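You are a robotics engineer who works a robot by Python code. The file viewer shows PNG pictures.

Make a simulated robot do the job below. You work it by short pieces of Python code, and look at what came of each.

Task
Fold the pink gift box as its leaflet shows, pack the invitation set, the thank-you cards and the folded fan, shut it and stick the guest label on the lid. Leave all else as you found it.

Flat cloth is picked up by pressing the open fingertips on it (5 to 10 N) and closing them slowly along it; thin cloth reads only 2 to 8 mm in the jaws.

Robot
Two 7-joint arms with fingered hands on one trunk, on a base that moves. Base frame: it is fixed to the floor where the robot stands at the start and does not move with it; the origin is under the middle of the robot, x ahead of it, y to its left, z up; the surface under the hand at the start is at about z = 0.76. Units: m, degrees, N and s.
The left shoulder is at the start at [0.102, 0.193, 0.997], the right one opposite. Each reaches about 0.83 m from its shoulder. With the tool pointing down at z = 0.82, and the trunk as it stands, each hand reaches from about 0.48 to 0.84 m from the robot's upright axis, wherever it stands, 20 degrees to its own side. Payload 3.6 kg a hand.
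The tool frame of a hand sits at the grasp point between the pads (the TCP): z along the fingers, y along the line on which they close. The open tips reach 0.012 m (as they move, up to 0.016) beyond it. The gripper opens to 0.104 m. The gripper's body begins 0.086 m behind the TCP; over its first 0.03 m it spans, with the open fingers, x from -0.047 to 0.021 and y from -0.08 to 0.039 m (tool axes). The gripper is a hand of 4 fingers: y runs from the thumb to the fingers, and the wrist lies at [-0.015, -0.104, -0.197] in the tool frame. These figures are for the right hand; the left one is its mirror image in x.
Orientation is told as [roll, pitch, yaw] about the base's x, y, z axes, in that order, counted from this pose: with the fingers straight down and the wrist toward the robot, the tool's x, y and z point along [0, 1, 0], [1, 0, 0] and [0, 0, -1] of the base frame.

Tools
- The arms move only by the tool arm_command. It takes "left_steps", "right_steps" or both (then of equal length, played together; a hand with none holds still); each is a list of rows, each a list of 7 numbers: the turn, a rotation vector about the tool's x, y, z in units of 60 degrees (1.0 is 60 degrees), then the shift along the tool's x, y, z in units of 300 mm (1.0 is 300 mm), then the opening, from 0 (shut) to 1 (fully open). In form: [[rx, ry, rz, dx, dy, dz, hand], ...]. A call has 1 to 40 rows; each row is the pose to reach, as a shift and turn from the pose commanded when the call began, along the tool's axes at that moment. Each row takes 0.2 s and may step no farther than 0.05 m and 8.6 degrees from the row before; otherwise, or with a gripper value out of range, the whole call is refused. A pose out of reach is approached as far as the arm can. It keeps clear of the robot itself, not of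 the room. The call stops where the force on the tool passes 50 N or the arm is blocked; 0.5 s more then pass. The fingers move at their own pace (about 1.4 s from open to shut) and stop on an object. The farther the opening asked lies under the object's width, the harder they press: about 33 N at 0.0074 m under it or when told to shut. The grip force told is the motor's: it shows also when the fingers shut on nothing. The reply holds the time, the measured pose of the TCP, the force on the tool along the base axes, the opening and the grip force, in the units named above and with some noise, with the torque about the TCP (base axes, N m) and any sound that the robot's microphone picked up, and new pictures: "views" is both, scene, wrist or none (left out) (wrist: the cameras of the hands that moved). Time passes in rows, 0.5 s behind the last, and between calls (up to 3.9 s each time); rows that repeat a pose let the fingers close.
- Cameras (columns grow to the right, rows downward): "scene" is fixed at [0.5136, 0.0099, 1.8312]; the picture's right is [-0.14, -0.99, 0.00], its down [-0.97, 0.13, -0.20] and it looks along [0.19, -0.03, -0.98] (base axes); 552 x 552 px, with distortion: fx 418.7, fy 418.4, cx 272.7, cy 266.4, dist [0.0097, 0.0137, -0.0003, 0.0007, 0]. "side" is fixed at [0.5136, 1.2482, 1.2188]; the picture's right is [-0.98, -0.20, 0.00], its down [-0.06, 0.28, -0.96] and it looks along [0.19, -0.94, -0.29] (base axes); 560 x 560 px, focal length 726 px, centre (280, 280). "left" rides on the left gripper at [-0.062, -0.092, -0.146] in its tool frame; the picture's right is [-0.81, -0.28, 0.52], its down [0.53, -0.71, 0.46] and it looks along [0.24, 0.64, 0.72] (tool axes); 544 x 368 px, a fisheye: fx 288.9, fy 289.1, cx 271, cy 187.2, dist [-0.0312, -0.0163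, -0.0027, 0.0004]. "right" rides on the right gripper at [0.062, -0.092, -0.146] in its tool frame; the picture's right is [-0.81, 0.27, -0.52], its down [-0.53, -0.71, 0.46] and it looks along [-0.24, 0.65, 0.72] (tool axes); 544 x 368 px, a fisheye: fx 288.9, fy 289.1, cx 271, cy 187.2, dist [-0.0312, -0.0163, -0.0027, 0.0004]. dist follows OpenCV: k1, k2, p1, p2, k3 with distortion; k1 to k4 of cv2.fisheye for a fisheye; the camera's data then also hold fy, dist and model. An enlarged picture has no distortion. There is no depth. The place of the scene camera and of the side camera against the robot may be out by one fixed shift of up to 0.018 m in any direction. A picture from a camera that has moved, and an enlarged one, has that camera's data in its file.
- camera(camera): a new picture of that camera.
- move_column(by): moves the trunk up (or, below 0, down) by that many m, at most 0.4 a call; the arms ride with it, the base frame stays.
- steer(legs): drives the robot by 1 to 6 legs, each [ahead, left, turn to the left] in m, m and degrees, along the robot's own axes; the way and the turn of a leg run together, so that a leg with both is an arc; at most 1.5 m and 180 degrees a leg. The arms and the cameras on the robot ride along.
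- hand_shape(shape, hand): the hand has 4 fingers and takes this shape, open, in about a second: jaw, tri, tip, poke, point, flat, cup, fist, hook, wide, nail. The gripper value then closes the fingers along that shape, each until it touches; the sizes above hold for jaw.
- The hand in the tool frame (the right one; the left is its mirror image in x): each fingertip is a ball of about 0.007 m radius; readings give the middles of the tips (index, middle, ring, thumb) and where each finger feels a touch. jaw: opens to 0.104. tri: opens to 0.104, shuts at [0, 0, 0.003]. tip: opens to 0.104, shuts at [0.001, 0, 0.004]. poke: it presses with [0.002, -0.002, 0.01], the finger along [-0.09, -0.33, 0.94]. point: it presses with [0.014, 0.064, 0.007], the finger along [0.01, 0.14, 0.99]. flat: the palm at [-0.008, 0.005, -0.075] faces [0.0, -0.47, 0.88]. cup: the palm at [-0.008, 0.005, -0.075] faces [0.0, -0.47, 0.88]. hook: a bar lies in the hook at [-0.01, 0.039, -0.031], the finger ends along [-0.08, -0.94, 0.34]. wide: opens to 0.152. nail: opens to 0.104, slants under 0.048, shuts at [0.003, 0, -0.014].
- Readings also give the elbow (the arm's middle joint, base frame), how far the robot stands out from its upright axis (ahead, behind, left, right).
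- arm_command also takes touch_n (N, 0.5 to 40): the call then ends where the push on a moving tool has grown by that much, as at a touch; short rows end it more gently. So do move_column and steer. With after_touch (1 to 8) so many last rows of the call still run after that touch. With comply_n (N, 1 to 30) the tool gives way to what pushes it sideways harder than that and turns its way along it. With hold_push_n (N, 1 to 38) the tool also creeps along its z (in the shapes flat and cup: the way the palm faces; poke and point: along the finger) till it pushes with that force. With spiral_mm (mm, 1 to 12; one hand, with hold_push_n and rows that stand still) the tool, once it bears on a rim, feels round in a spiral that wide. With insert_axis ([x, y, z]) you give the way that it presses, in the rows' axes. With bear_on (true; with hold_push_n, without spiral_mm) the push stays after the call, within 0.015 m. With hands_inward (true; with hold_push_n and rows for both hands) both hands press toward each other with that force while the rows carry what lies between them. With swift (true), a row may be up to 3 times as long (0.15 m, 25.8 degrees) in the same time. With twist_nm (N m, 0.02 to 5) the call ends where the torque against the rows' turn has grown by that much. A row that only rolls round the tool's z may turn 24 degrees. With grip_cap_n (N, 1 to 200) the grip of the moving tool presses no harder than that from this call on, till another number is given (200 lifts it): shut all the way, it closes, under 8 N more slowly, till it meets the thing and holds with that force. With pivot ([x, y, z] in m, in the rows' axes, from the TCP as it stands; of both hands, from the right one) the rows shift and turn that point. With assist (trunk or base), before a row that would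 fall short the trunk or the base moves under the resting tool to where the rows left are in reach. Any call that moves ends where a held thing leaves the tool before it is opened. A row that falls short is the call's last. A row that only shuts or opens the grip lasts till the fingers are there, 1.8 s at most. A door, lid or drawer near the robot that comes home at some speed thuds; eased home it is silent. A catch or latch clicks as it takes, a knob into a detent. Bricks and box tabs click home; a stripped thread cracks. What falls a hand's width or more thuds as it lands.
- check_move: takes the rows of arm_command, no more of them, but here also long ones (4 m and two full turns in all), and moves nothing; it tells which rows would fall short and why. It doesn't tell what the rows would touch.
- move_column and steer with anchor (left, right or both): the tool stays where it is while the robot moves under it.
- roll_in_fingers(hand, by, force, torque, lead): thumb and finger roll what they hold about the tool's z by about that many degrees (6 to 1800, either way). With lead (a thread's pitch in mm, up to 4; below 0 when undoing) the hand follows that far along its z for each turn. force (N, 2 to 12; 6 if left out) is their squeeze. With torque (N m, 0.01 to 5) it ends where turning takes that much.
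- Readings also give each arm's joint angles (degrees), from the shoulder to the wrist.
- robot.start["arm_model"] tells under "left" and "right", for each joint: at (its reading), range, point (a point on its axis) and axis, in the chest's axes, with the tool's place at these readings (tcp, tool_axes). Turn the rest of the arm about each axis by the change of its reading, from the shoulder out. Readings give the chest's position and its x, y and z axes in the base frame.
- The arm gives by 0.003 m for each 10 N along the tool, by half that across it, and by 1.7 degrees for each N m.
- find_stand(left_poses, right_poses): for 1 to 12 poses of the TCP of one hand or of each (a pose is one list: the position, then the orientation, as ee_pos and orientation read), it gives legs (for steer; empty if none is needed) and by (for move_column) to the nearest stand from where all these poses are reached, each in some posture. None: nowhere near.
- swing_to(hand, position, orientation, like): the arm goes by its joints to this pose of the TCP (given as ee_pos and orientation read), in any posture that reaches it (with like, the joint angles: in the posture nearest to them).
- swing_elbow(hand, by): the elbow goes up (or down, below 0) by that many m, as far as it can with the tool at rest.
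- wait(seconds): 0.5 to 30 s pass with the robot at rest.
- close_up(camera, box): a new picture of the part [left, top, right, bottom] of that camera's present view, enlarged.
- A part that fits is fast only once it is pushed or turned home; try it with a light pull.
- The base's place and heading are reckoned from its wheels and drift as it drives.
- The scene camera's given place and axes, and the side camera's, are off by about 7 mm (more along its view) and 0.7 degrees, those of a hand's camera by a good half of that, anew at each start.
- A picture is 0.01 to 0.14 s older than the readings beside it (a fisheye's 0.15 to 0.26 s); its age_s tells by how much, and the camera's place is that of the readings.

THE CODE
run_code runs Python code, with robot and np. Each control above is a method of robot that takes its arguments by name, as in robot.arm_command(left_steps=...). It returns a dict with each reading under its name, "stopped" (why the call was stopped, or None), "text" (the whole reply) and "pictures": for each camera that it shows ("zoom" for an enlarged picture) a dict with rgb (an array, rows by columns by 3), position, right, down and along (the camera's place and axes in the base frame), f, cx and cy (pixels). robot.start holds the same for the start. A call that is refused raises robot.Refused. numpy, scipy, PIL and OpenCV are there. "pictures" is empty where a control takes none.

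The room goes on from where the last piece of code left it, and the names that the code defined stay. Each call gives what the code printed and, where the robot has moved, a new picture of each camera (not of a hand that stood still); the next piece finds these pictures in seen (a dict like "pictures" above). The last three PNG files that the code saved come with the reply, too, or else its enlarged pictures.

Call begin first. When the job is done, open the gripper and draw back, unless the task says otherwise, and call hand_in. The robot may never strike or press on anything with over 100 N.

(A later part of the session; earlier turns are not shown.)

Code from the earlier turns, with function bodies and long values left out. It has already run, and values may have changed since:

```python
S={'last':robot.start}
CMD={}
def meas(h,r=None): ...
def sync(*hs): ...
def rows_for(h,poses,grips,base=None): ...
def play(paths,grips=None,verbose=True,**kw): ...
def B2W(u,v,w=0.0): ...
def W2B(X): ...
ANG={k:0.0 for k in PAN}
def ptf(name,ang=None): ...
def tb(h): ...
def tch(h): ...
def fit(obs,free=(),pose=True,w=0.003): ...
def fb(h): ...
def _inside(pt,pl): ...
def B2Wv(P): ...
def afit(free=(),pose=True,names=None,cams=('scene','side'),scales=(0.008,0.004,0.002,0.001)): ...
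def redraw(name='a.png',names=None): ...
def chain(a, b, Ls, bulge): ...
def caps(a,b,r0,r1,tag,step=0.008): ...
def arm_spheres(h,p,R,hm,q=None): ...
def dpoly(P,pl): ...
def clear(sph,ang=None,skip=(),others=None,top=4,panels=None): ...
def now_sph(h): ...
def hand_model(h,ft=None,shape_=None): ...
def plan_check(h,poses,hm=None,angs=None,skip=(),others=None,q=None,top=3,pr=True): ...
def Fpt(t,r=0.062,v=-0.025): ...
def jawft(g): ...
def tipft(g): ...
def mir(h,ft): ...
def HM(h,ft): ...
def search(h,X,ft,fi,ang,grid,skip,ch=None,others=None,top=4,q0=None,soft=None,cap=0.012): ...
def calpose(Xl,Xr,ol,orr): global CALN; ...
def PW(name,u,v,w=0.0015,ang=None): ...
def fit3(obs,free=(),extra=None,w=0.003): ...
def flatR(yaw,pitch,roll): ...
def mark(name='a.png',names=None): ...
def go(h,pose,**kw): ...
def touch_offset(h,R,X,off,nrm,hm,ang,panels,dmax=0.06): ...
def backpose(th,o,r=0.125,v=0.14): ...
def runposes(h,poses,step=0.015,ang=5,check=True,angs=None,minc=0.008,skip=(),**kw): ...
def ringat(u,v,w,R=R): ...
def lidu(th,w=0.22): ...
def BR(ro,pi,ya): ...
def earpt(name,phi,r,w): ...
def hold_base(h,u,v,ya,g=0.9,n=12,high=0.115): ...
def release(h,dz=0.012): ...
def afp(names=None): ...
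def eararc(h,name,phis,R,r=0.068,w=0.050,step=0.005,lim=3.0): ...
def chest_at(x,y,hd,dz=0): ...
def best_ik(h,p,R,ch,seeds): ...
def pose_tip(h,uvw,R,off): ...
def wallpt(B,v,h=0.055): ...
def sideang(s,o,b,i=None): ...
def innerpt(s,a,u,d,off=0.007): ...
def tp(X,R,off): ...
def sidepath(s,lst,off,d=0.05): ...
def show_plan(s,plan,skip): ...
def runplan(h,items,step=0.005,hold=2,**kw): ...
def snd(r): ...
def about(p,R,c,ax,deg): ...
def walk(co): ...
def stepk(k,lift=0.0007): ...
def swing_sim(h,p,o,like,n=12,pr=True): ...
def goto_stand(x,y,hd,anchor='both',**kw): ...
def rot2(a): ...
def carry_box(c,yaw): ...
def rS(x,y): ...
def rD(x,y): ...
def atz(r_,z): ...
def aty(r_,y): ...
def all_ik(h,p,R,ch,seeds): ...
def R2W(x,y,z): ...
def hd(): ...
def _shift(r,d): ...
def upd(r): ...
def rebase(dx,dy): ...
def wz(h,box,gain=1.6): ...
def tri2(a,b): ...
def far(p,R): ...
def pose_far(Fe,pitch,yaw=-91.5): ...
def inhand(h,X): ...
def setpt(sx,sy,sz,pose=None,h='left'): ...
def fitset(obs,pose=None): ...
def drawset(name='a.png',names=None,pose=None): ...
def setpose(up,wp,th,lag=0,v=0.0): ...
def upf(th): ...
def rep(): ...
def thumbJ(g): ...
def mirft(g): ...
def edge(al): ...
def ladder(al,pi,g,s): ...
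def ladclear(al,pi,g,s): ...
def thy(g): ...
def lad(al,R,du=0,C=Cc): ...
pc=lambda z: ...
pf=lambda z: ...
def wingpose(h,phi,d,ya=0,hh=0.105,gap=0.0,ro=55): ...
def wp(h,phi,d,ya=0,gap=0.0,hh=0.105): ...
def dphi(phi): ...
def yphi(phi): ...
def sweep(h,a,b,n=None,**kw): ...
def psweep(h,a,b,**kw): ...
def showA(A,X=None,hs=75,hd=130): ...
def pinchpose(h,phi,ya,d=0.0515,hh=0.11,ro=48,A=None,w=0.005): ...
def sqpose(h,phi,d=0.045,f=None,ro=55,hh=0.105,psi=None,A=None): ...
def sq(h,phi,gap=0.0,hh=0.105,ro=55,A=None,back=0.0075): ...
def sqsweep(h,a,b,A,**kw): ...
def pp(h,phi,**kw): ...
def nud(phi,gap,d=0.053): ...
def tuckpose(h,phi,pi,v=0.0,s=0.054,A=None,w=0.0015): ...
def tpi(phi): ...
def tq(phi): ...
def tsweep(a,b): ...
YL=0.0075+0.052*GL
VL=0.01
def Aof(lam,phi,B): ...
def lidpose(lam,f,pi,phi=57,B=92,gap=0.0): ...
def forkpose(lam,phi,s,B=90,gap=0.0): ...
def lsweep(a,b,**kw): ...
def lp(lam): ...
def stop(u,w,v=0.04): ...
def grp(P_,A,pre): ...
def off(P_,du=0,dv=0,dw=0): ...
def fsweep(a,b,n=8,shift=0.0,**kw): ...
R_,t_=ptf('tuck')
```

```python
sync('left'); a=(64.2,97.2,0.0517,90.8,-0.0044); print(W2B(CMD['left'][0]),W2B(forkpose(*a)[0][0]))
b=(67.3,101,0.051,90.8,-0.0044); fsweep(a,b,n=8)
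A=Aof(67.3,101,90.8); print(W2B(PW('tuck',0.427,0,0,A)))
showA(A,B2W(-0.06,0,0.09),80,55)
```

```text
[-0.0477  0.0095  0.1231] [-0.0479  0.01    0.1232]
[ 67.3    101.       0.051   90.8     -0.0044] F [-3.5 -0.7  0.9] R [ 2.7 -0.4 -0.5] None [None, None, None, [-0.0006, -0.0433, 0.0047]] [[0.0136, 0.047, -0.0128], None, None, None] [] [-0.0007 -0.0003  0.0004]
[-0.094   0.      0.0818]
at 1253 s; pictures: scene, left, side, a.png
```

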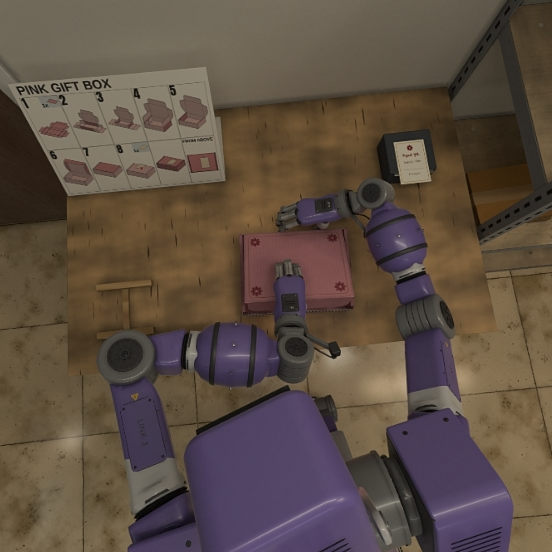

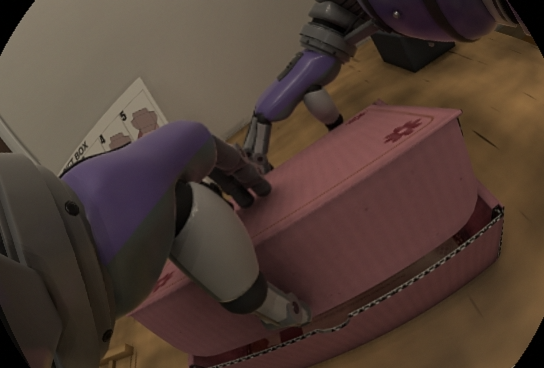

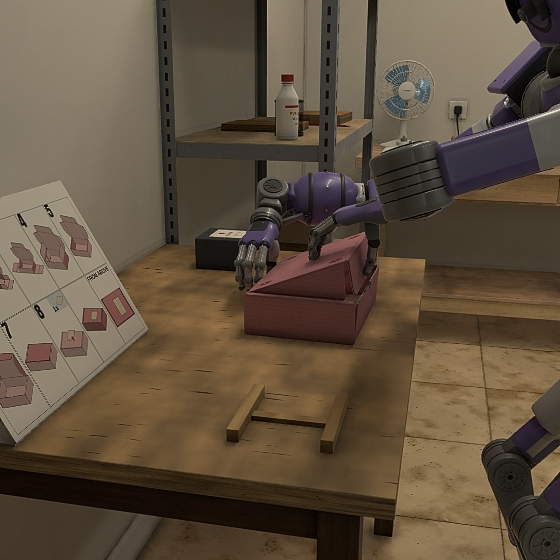

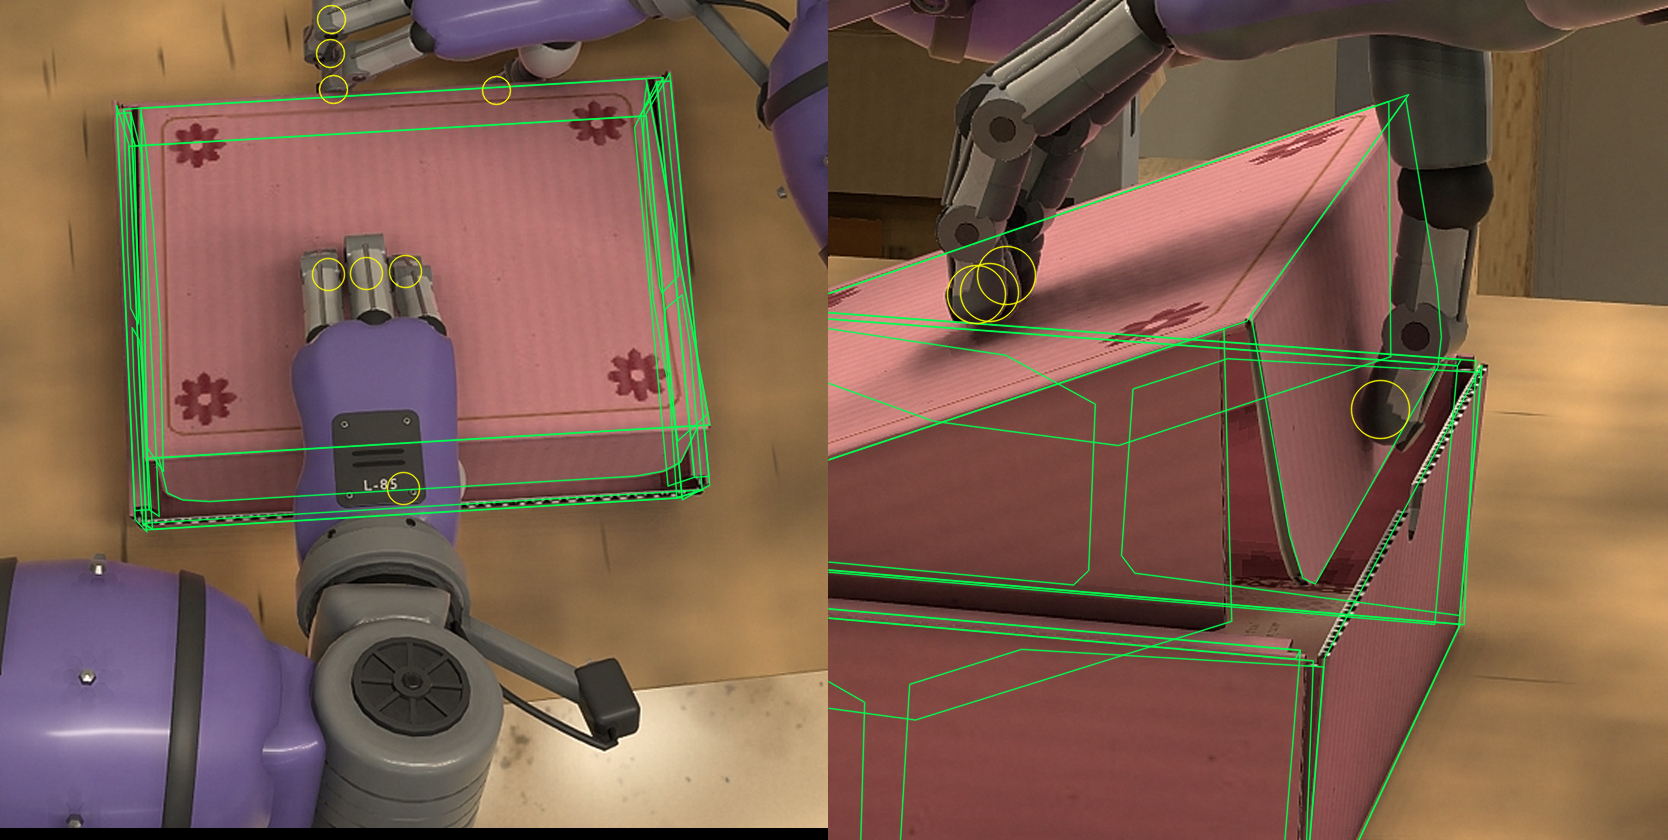

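```python
import inspect
sync('left')
a=(67.3,101,0.051,90.8,-0.0044)
for b in [(71,101,0.05,90.8,-0.0044),(73,99,0.045,90.8,-0.0044),(76,97,0.04,90.8,-0.0044),(80,95,0.03,90.8,-0.0044)]:
    ps,A,f,pi=forkpose(*b)
    tip=W2B(PW('tuck',0.3595+0.0675,VL,0,A))
    th=W2B(PW('tuck',0.3595+b[2],VL,-0.0075-b[4],A))
    print(b,'tip',tip.round(4),'thumb',th.round(4),f,pi, W2B(ps[0]).round(4))
print(tb('left'))
```

```text
(71, 101, 0.05, 90.8, -0.0044) tip [-0.0941  0.01    0.0696] thumb [-0.0947  0.01    0.0873] 0.0842 -18.5 [-0.0484  0.01    0.1055]
(73, 99, 0.045, 90.8, -0.0044) tip [-0.0961  0.01    0.0633] thumb [-0.0961  0.01    0.086 ] 0.085 -17.1 [-0.0494  0.01    0.1031]
(76, 97, 0.04, 90.8, -0.0044) tip [-0.0976  0.01    0.0535] thumb [-0.0973  0.01    0.0812] 0.0858 -16.8 [-0.0507  0.01    0.098 ]
(80, 95, 0.03, 90.8, -0.0044) tip [-0.098   0.01    0.0403] thumb [-0.0978  0.01    0.0779] 0.0885 -14.3 [-0.0505  0.01    0.0927]
[[ 0.0001  0.0035  0.1238]
 [ 0.0005  0.0206  0.1236]
 [-0.0001  0.0377  0.1275]
 [-0.0933  0.0094  0.099 ]]
at 1253 s; pictures: none, as the robot has not moved
```

```python
b=(71.5,101,0.049,90.8,-0.0044)
r=fsweep(a,b,6); a=b
showA(Aof(b[0],b[1],b[3]),B2W(-0.06,0.05,0.08),hs=60,hd=90)
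print(tb('left'))
```

```text
[ 71.5    101.       0.049   90.8     -0.0044] F [-2.5 -1.2  1.1] R [2.7 0.1 0. ] None [[-0.0062, 0.0444, 0.0085], None, None, [-0.0002, -0.0444, 0.0062]] [[0.0131, 0.0469, -0.0124], None, None, None] [] [ 0.0005  0.0017 -0.0002]
[[-0.0012  0.0054  0.1161]
 [-0.0009  0.0225  0.1162]
 [-0.0017  0.0395  0.1202]
 [-0.0931  0.0115  0.086 ]]
at 1255 s; pictures: scene, left, side, a.png
```

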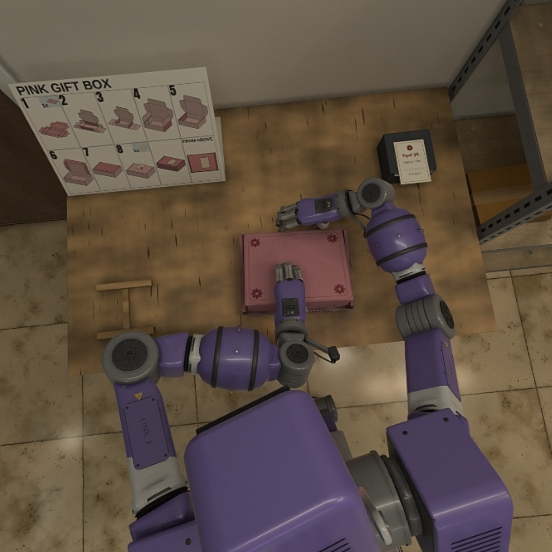

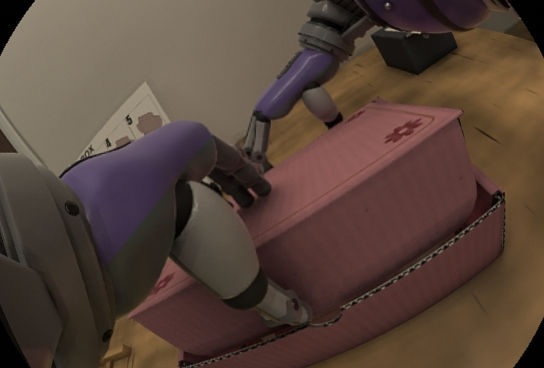

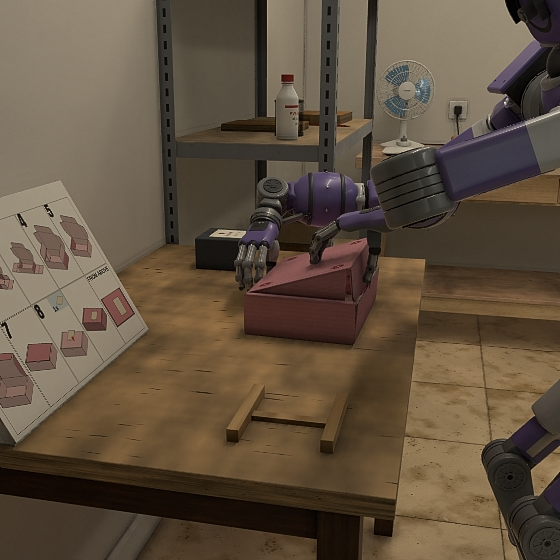

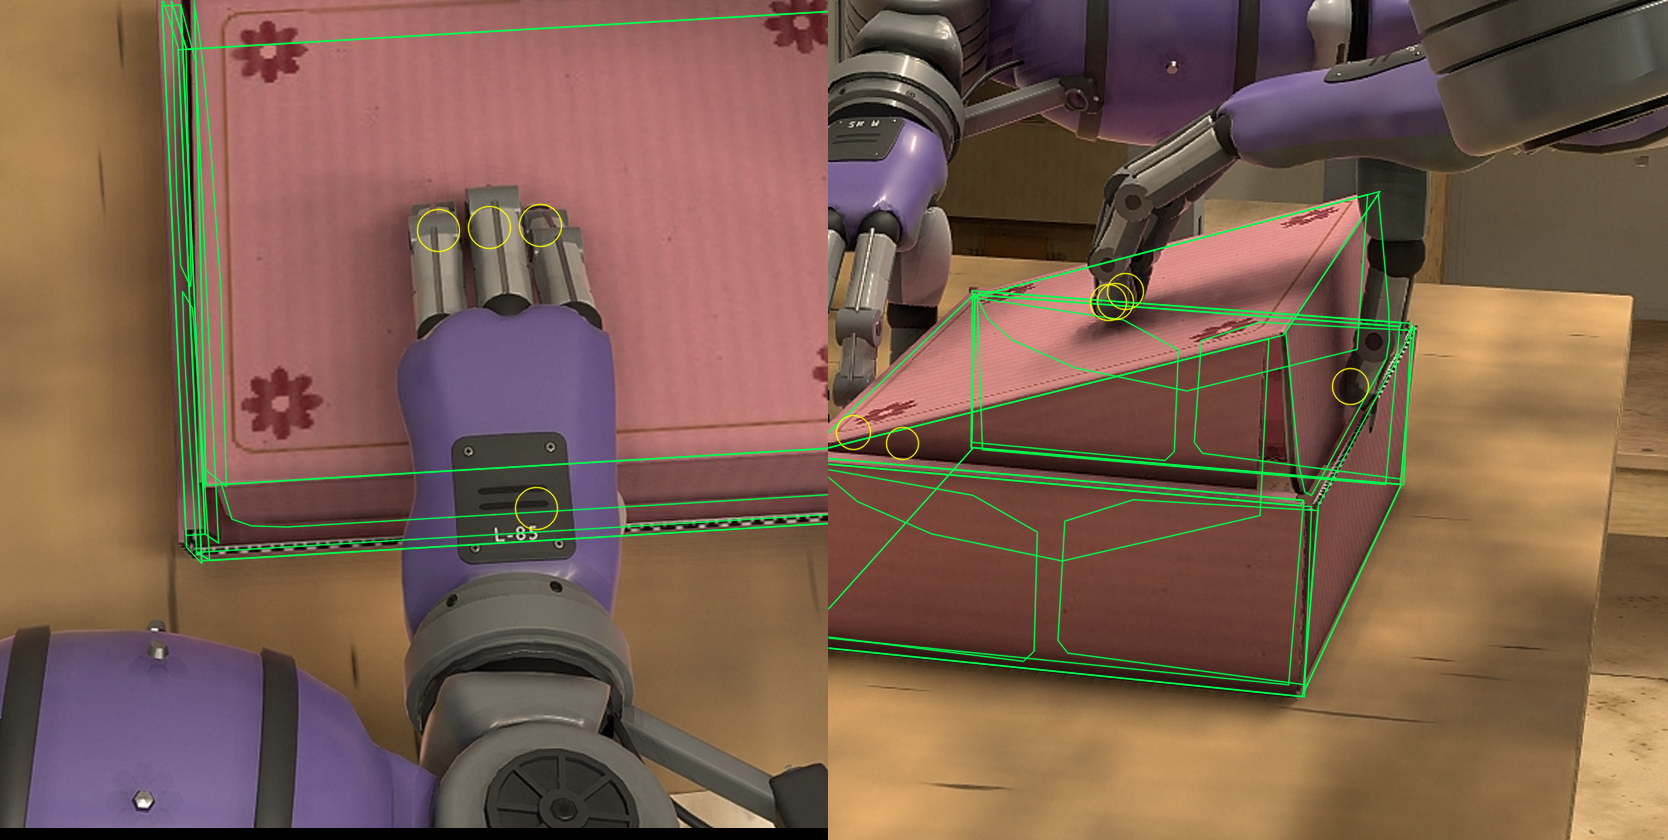

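```python
b=(75.5,98,0.036,90.8,-0.0044)
print(W2B(PW('tuck',0.3595+b[2],VL,-0.0075-b[4],Aof(b[0],b[1],b[3]))))
r=fsweep(a,b,6); a=b
showA(Aof(b[0],b[1],b[3]),B2W(-0.06,0.05,0.08),hs=60,hd=90)
print(tb('left'))
```

```text
[-0.0961  0.01    0.0867]
[75.5    98.      0.036  90.8    -0.0044] F [-3.1  0.3  3. ] R [ 3.   0.  -0.4] None [[-0.0064, 0.0449, 0.0087], [0.0092, 0.0496, 0.0123], None, [0.001, -0.0439, 0.0043]] [[0.0134, 0.0468, -0.0128], None, None, None] [] [0.0006 0.001  0.002 ]
[[-0.0003  0.0053  0.1117]
 [-0.0001  0.0219  0.1112]
 [-0.0007  0.0389  0.1153]
 [-0.0953  0.0118  0.0874]]
at 1257 s; pictures: scene, left, side, a.png
```

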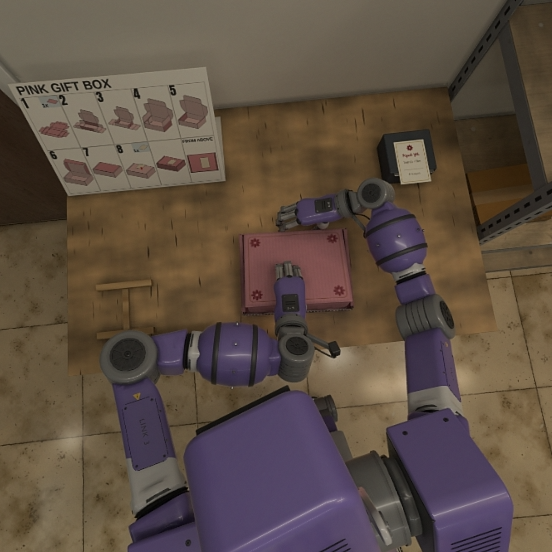

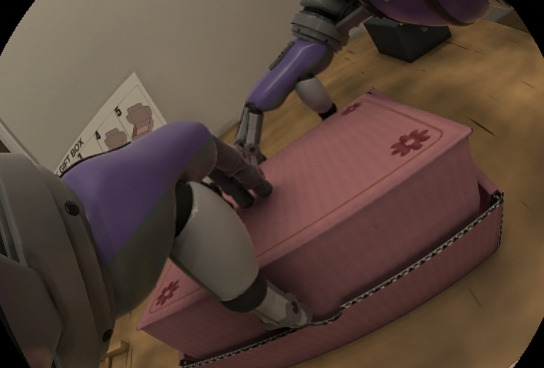

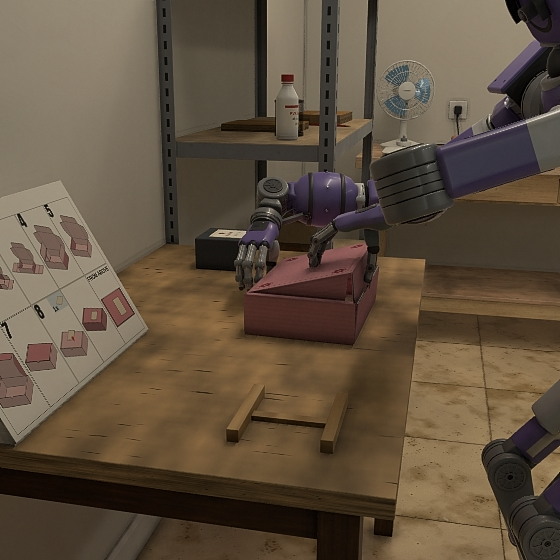

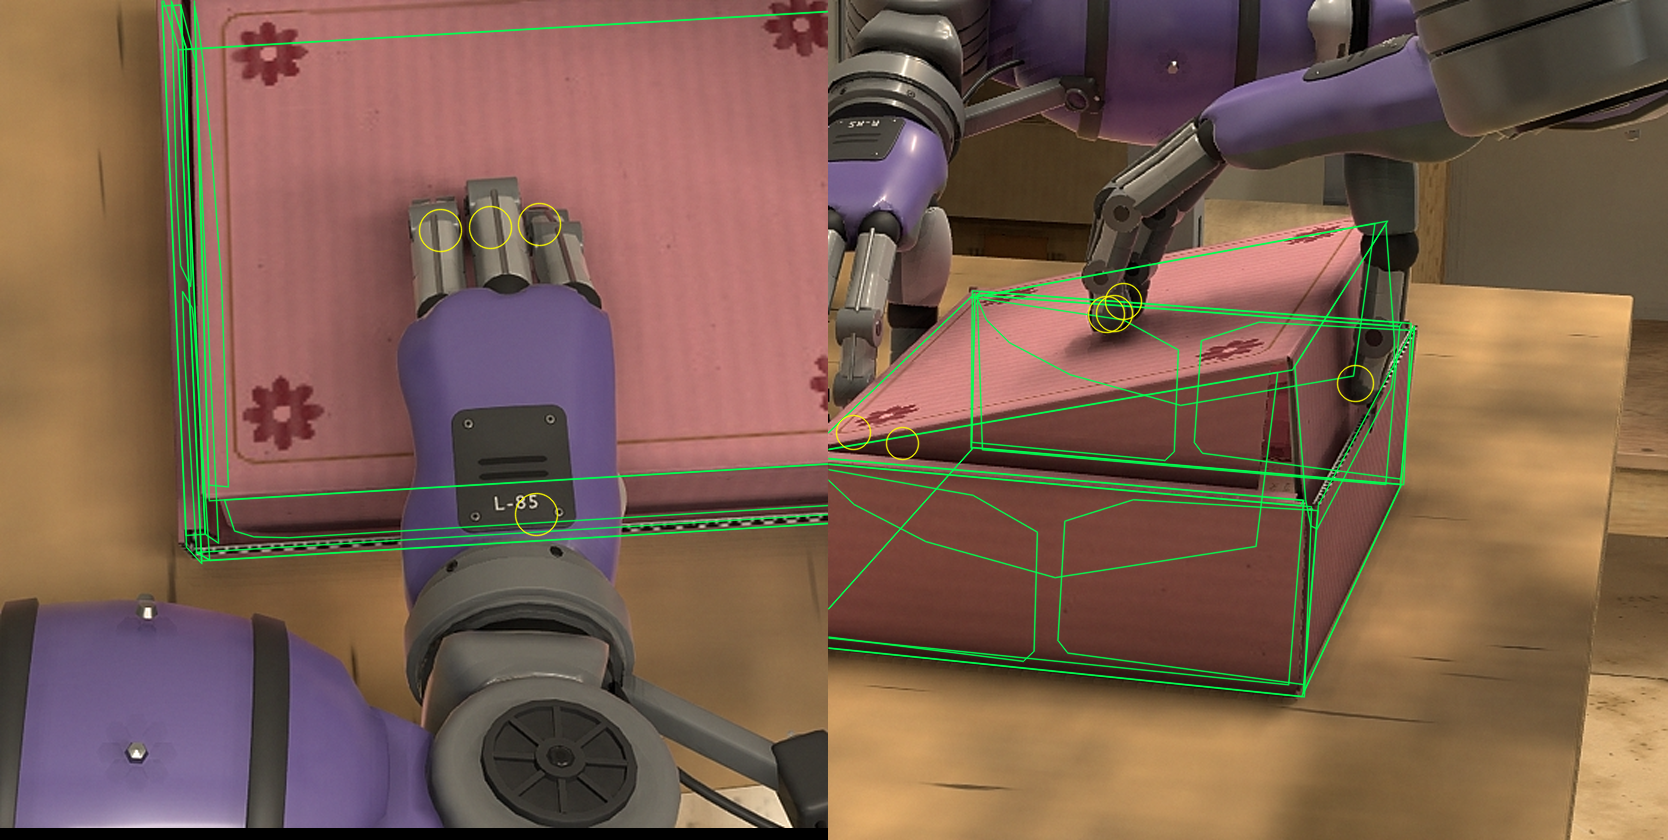

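```python
print(YL, forkpose(*a)[2:], S['last'].keys())
print({k:v for k,v in S['last'].items() if 'left' in k and ('tip' in k or 'finger' in k)})
for g in (0.8,0.9,1.0): print(g, np.round(jawft(g),4))
```

```text
0.0491 (np.float64(0.0882), np.float64(-13.6)) dict_keys(['stopped', 'text', 'time', 'left_ee_pos', 'left_orientation', 'left_force', 'left_mean force', 'left_moment', 'left_grip_width', 'left_gripper_force', 'left_shape', 'left_fingertips', 'left_touch', 'left_joint angles', 'left_elbow', 'right_ee_pos', 'right_orientation', 'right_force', 'right_mean force', 'right_moment', 'right_grip_width', 'right_gripper_force', 'right_shape', 'right_fingertips', 'right_touch', 'right_joint angles', 'right_elbow', "left joints allow a turn about the tool's z of", 'trunk travel left (down, up)', 'robot x, y, heading', 'stands out', 'chest position', 'chest axes', 'pictures'])
{'left_fingertips': [[-0.0057, 0.0483, 0.0034], [0.0108, 0.0483, 0.0041], [0.0279, 0.0488, 0.0002], [0.0008, -0.0498, 0.0031]]}
0.8 [[ 0.006   0.0491  0.003 ]
 [-0.011   0.0491  0.004 ]
 [-0.028   0.0501  0.    ]
 [ 0.     -0.0491  0.002 ]]
0.9 [[ 0.006   0.0543  0.003 ]
 [-0.011   0.0543  0.004 ]
 [-0.028   0.0553  0.    ]
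 [ 0.     -0.0543  0.002 ]]
1.0 [[ 0.006   0.0595  0.003 ]
 [-0.011   0.0595  0.004 ]
 [-0.028   0.0605  0.    ]
 [ 0.     -0.0595  0.002 ]]
at 1257 s; pictures: none, as the robot has not moved
```

```python
def lp(lam,f,pi,g,B=90.8):
    A=Aof(lam,95,B); return tp(PW('lid',0.3595-f,VL+0.011,-0.0075,A),BR(0,pi,0),np.array([0.011,0.0075+0.052*g,0.004]))
def lsweep(a,b,n=8,hold=3,**kw):
    a=np.array(a,float); b=np.array(b,float); P=[];G=[]
    for k in range(1,n+1):
        x=a+(b-a)*k/n; P.append(lp(*x)); G.append(float(x[3]))
    P+=[P[-1]]*hold; G+=[G[-1]]*hold
    rr=robot.check_move(left_steps=rows_for('left',P,G))
    if 'every row is in reach' not in rr['text']: print(rr['text']); raise RuntimeError('unreachable')
    r=play({'left':P},{'left':G},verbose=False,**kw)
    print(b,'F',fb('left'),'R',fb('right'),r['stopped'],tch('left'),tch('right'),snd(r),W2B(meas('left')[0]-P[-1][0]+B2W(0,0,0)).round(4)); print(tb('left').round(4)); return r
la=(75.5,0.0882,-13.6,0.8); lb=(77.5,0.086,-7,1.0)
r=lsweep(la,lb,5); la=lb
showA(Aof(la[0]-1.5,95,90.8),B2W(-0.06,0.05,0.08),hs=60,hd=90)
```

```text
[77.5    0.086 -7.     1.   ] F [1.2 0.3 2.9] R [ 1.5 -0.2 -0.1] None [[-0.0059, 0.0563, 0.0072], [0.0103, 0.0609, 0.0096], None, None] [[0.0155, 0.0476, -0.0128], None, None, None] [] [0.0029 0.0019 0.0003]
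[[-0.0016  0.0067  0.1077]
 [-0.0002  0.0226  0.1076]
 [-0.001   0.0382  0.111 ]
 [-0.1186  0.0121  0.0923]]
at 1259 s; pictures: scene, left, side, a.png
```

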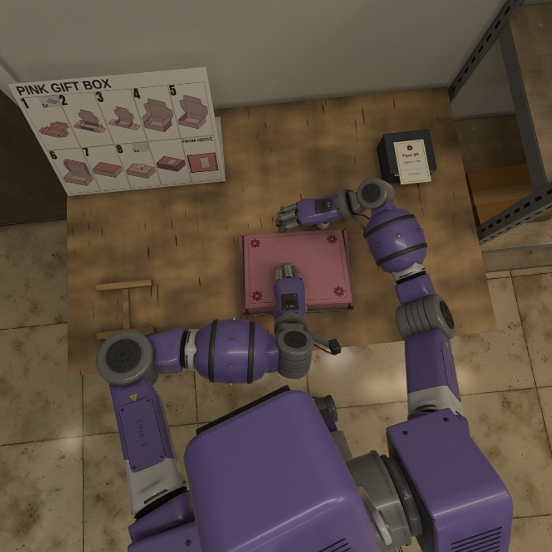

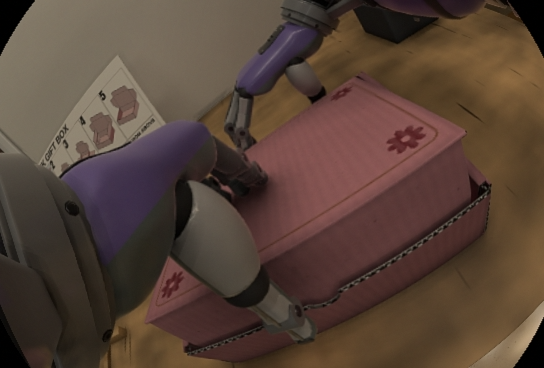

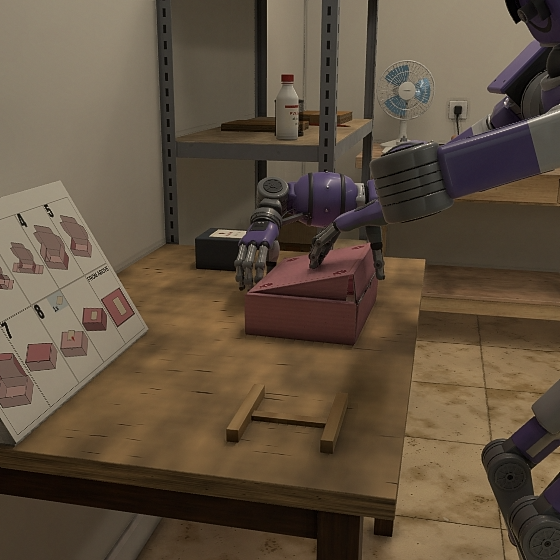

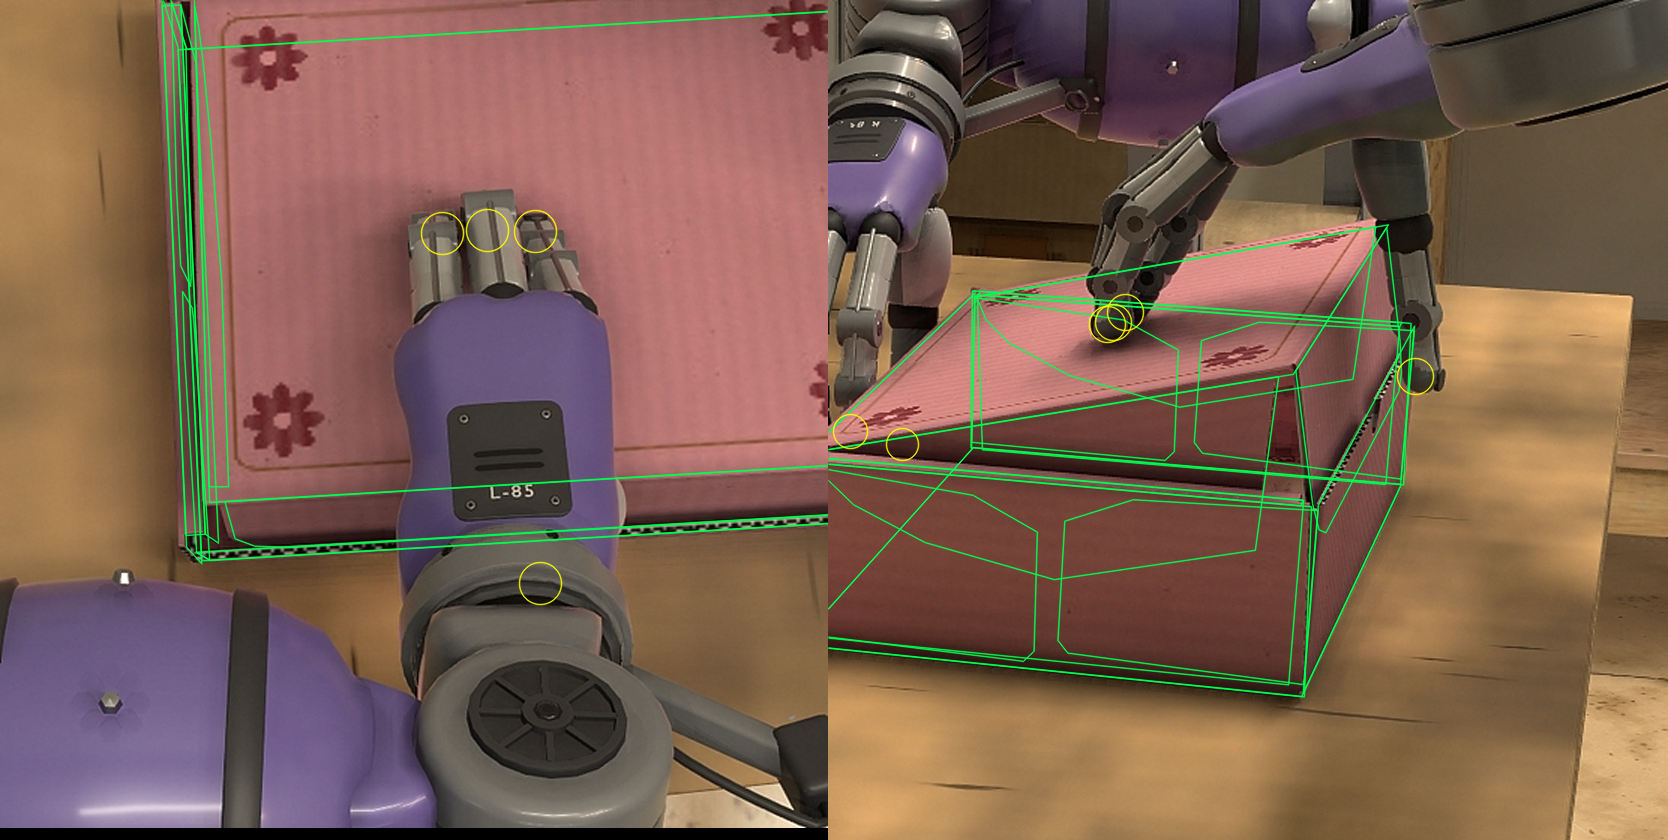

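```python
lb=(85,0.086,-3,1.0)
r=lsweep(la,lb,8); la=lb
showA(Aof(la[0]-2.5,92,90.8),B2W(-0.06,0.05,0.08),hs=60,hd=90)
```

```text
[85.     0.086 -3.     1.   ] F [0.1 0.7 2. ] R [ 1.  -0.  -0.3] None [None, [0.0079, 0.0622, 0.0124], None, None] [[0.0151, 0.0465, -0.0126], None, None, None] [] [0.0012 0.0002 0.0004]
[[-0.0077  0.0038  0.0944]
 [-0.0054  0.0213  0.094 ]
 [-0.0056  0.0366  0.0976]
 [-0.1242  0.0103  0.088 ]]
at 1262 s; pictures: scene, left, side, a.png
```

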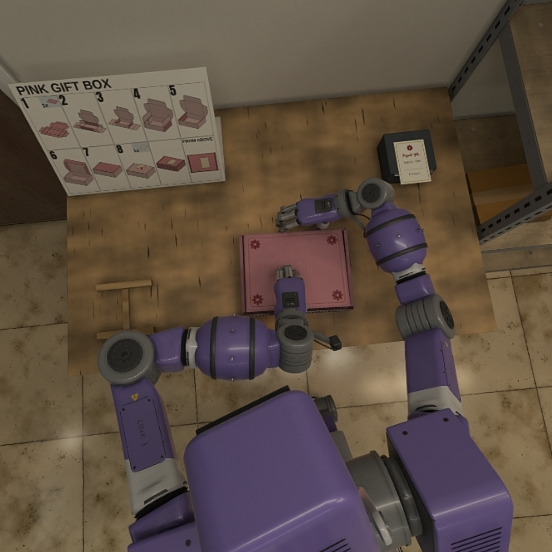

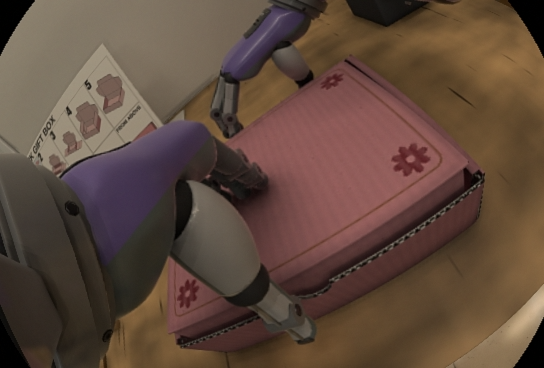

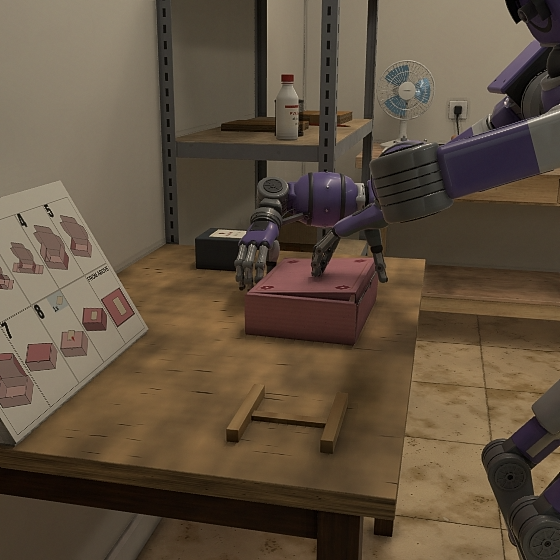

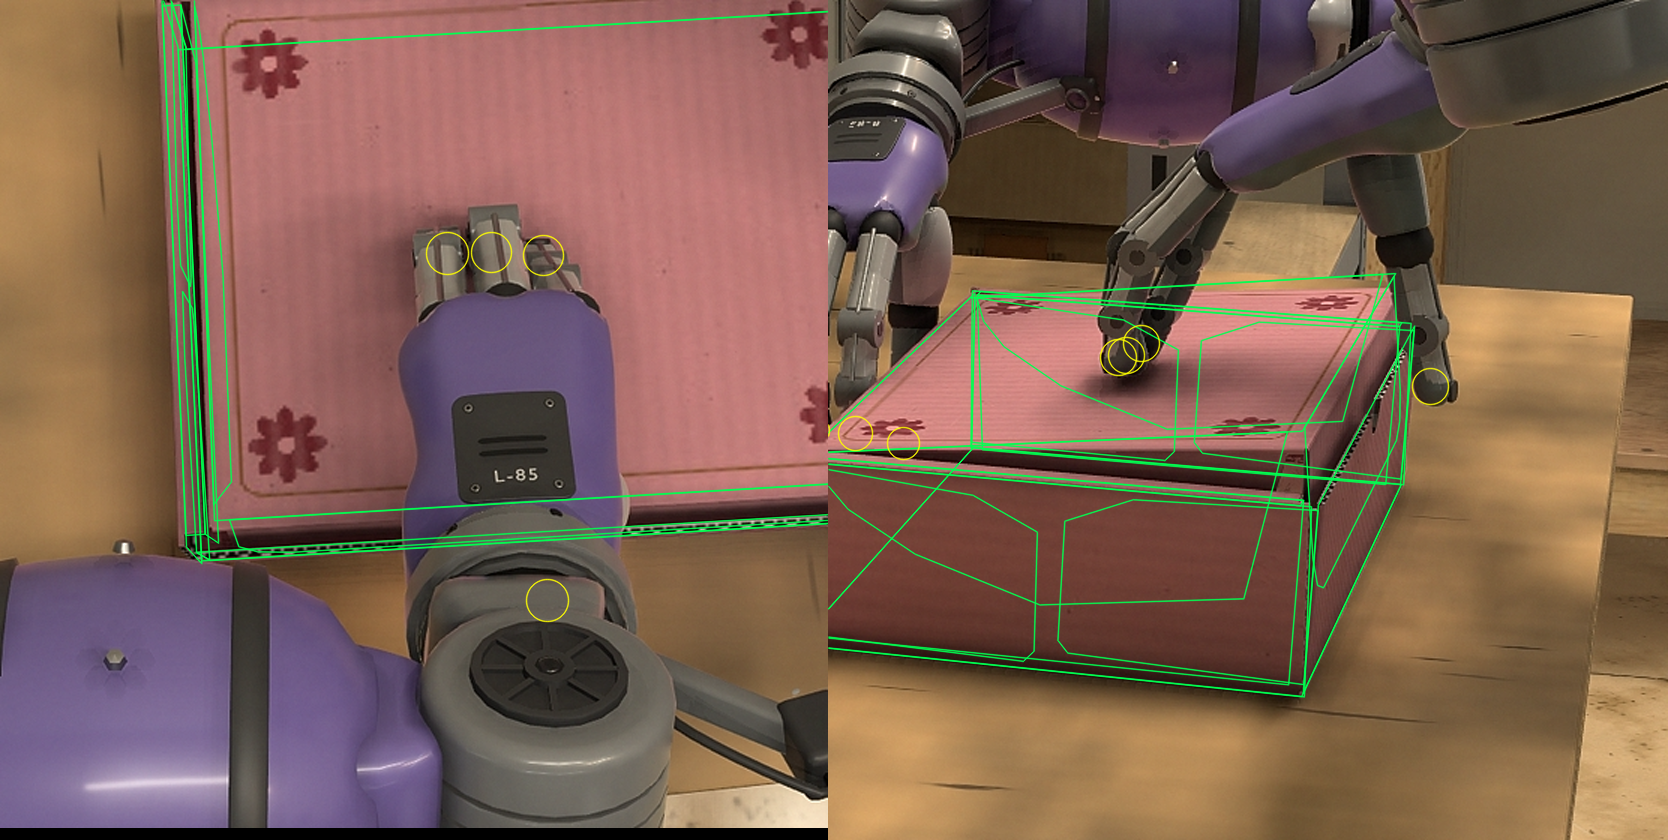

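```python
lb=(88.5,0.086,-2,1.0)
r=lsweep(la,lb,5); la=lb
lb=(90.5,0.086,-1,1.0)
r=lsweep(la,lb,4); la=lb
showA(Aof(90,90,90.8),B2W(-0.06,0.05,0.08),hs=60,hd=90)
```

```text
[88.5    0.086 -2.     1.   ] F [0.3 0.3 1.5] R [0.2 0.3 0.1] None [None, [0.0071, 0.0631, 0.0113], None, None] None [] [0.0008 0.0005 0.0007]
[[-0.009   0.004   0.0887]
 [-0.0061  0.0205  0.0873]
 [-0.0068  0.0368  0.0919]
 [-0.1256  0.0107  0.0837]]
[90.5    0.086 -1.     1.   ] F [0.  0.2 1.6] R [ 0.7 -0.1  0. ] None [None, [0.0068, 0.0613, 0.0122], None, None] None [] [ 0.0015  0.0025 -0.0005]
[[-0.0086  0.0059  0.0838]
 [-0.0079  0.0234  0.0831]
 [-0.0062  0.0387  0.0868]
 [-0.1252  0.0128  0.0813]]
at 1265 s; pictures: scene, left, side, a.png
```

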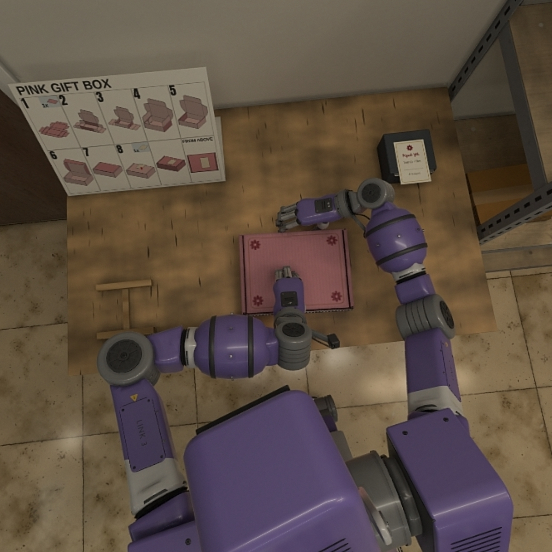

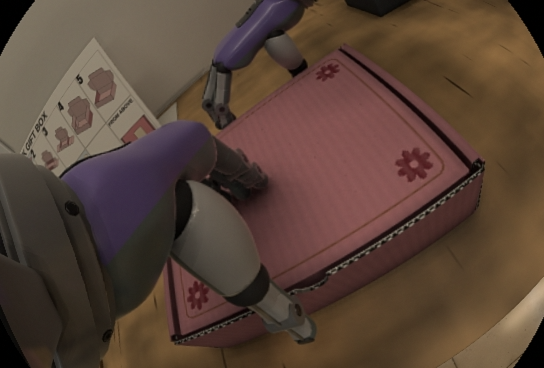

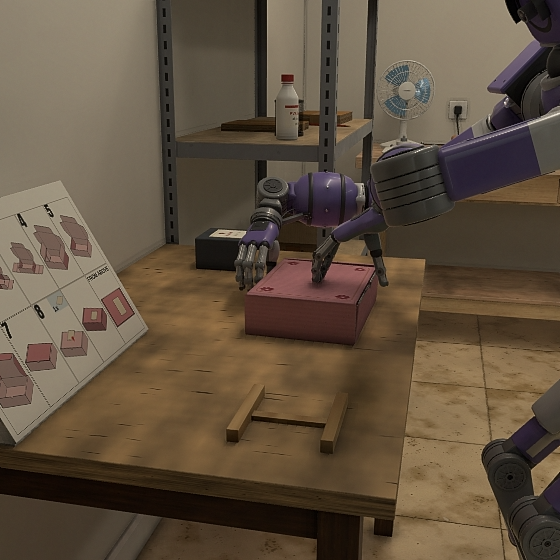

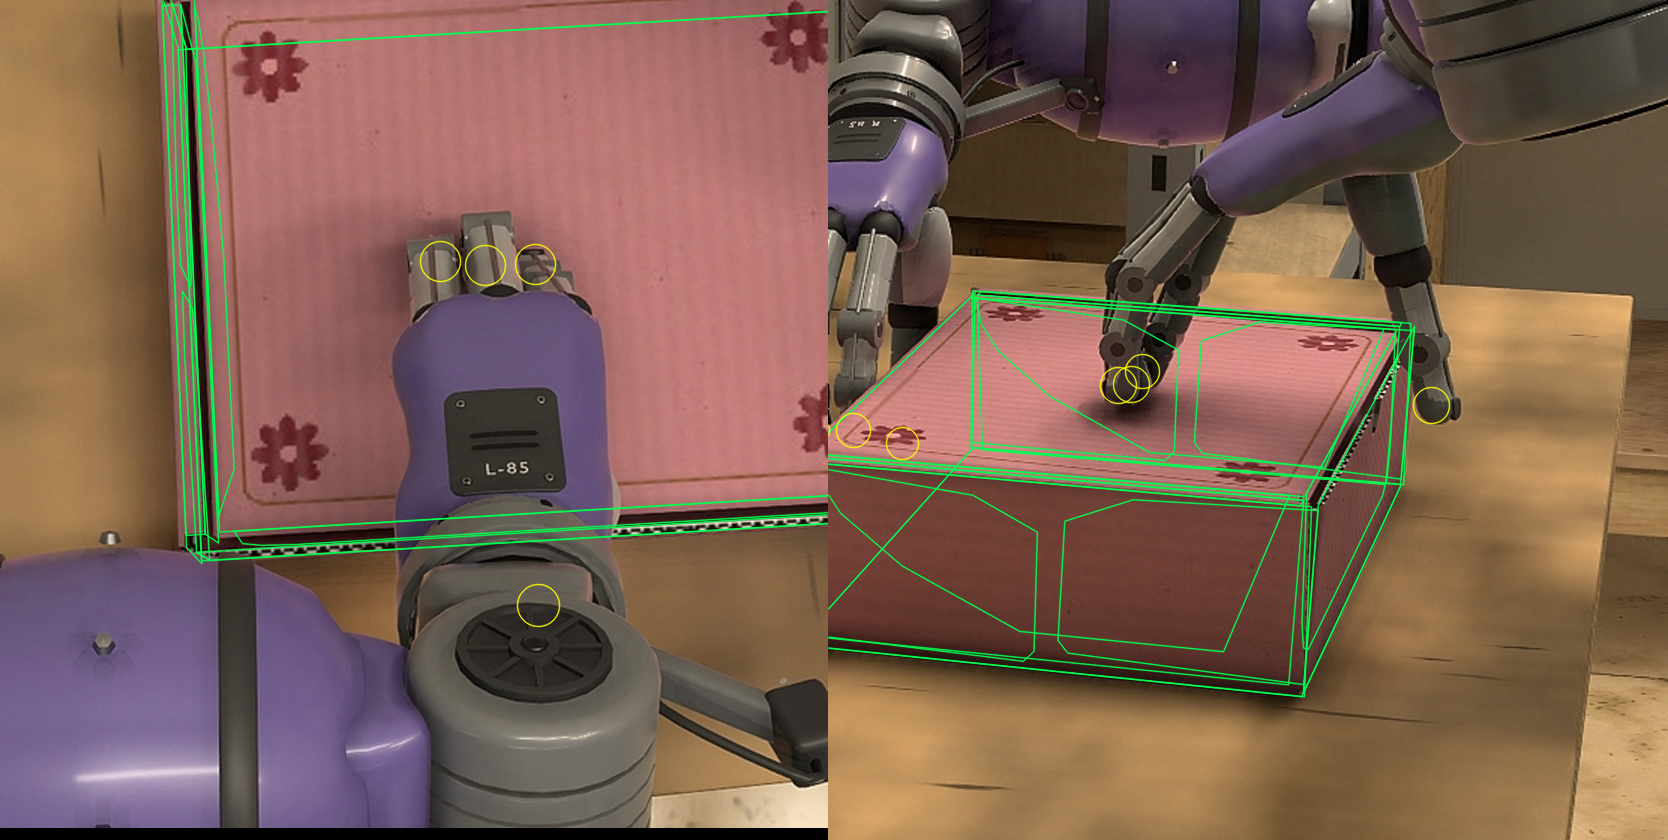

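```python
for lam in (91.7,92.9):
    lb=(lam,0.086,-1,1.0)
    r=lsweep(la,lb,3); la=lb
    if fb('left')[2]>4: break
showA(Aof(91,90,90.8),B2W(-0.06,0.05,0.08),hs=60,hd=90)
```

```text
[91.7    0.086 -1.     1.   ] F [-0.5  0.9  3.8] R [ 0.9 -0.2 -0.3] None [None, [0.0082, 0.062, 0.0105], None, None] [[0.0146, 0.047, -0.0127], None, None, None] [] [ 0.0007 -0.0011  0.0014]
[[-0.0095  0.0025  0.0833]
 [-0.0072  0.0199  0.0826]
 [-0.0073  0.0353  0.0862]
 [-0.1262  0.0088  0.0812]]
[92.9    0.086 -1.     1.   ] F [-1.9  0.8  6.2] R [ 0.9 -0.1 -0.5] None [None, [0.0105, 0.0605, 0.0108], None, None] [[0.014, 0.0468, -0.0135], None, None, None] [] [ 0.0004 -0.0009  0.0035]
[[-0.0099  0.0026  0.0835]
 [-0.0085  0.0202  0.0827]
 [-0.0076  0.0354  0.0863]
 [-0.1266  0.0093  0.0808]]
at 1268 s; pictures: scene, side, a.png
```

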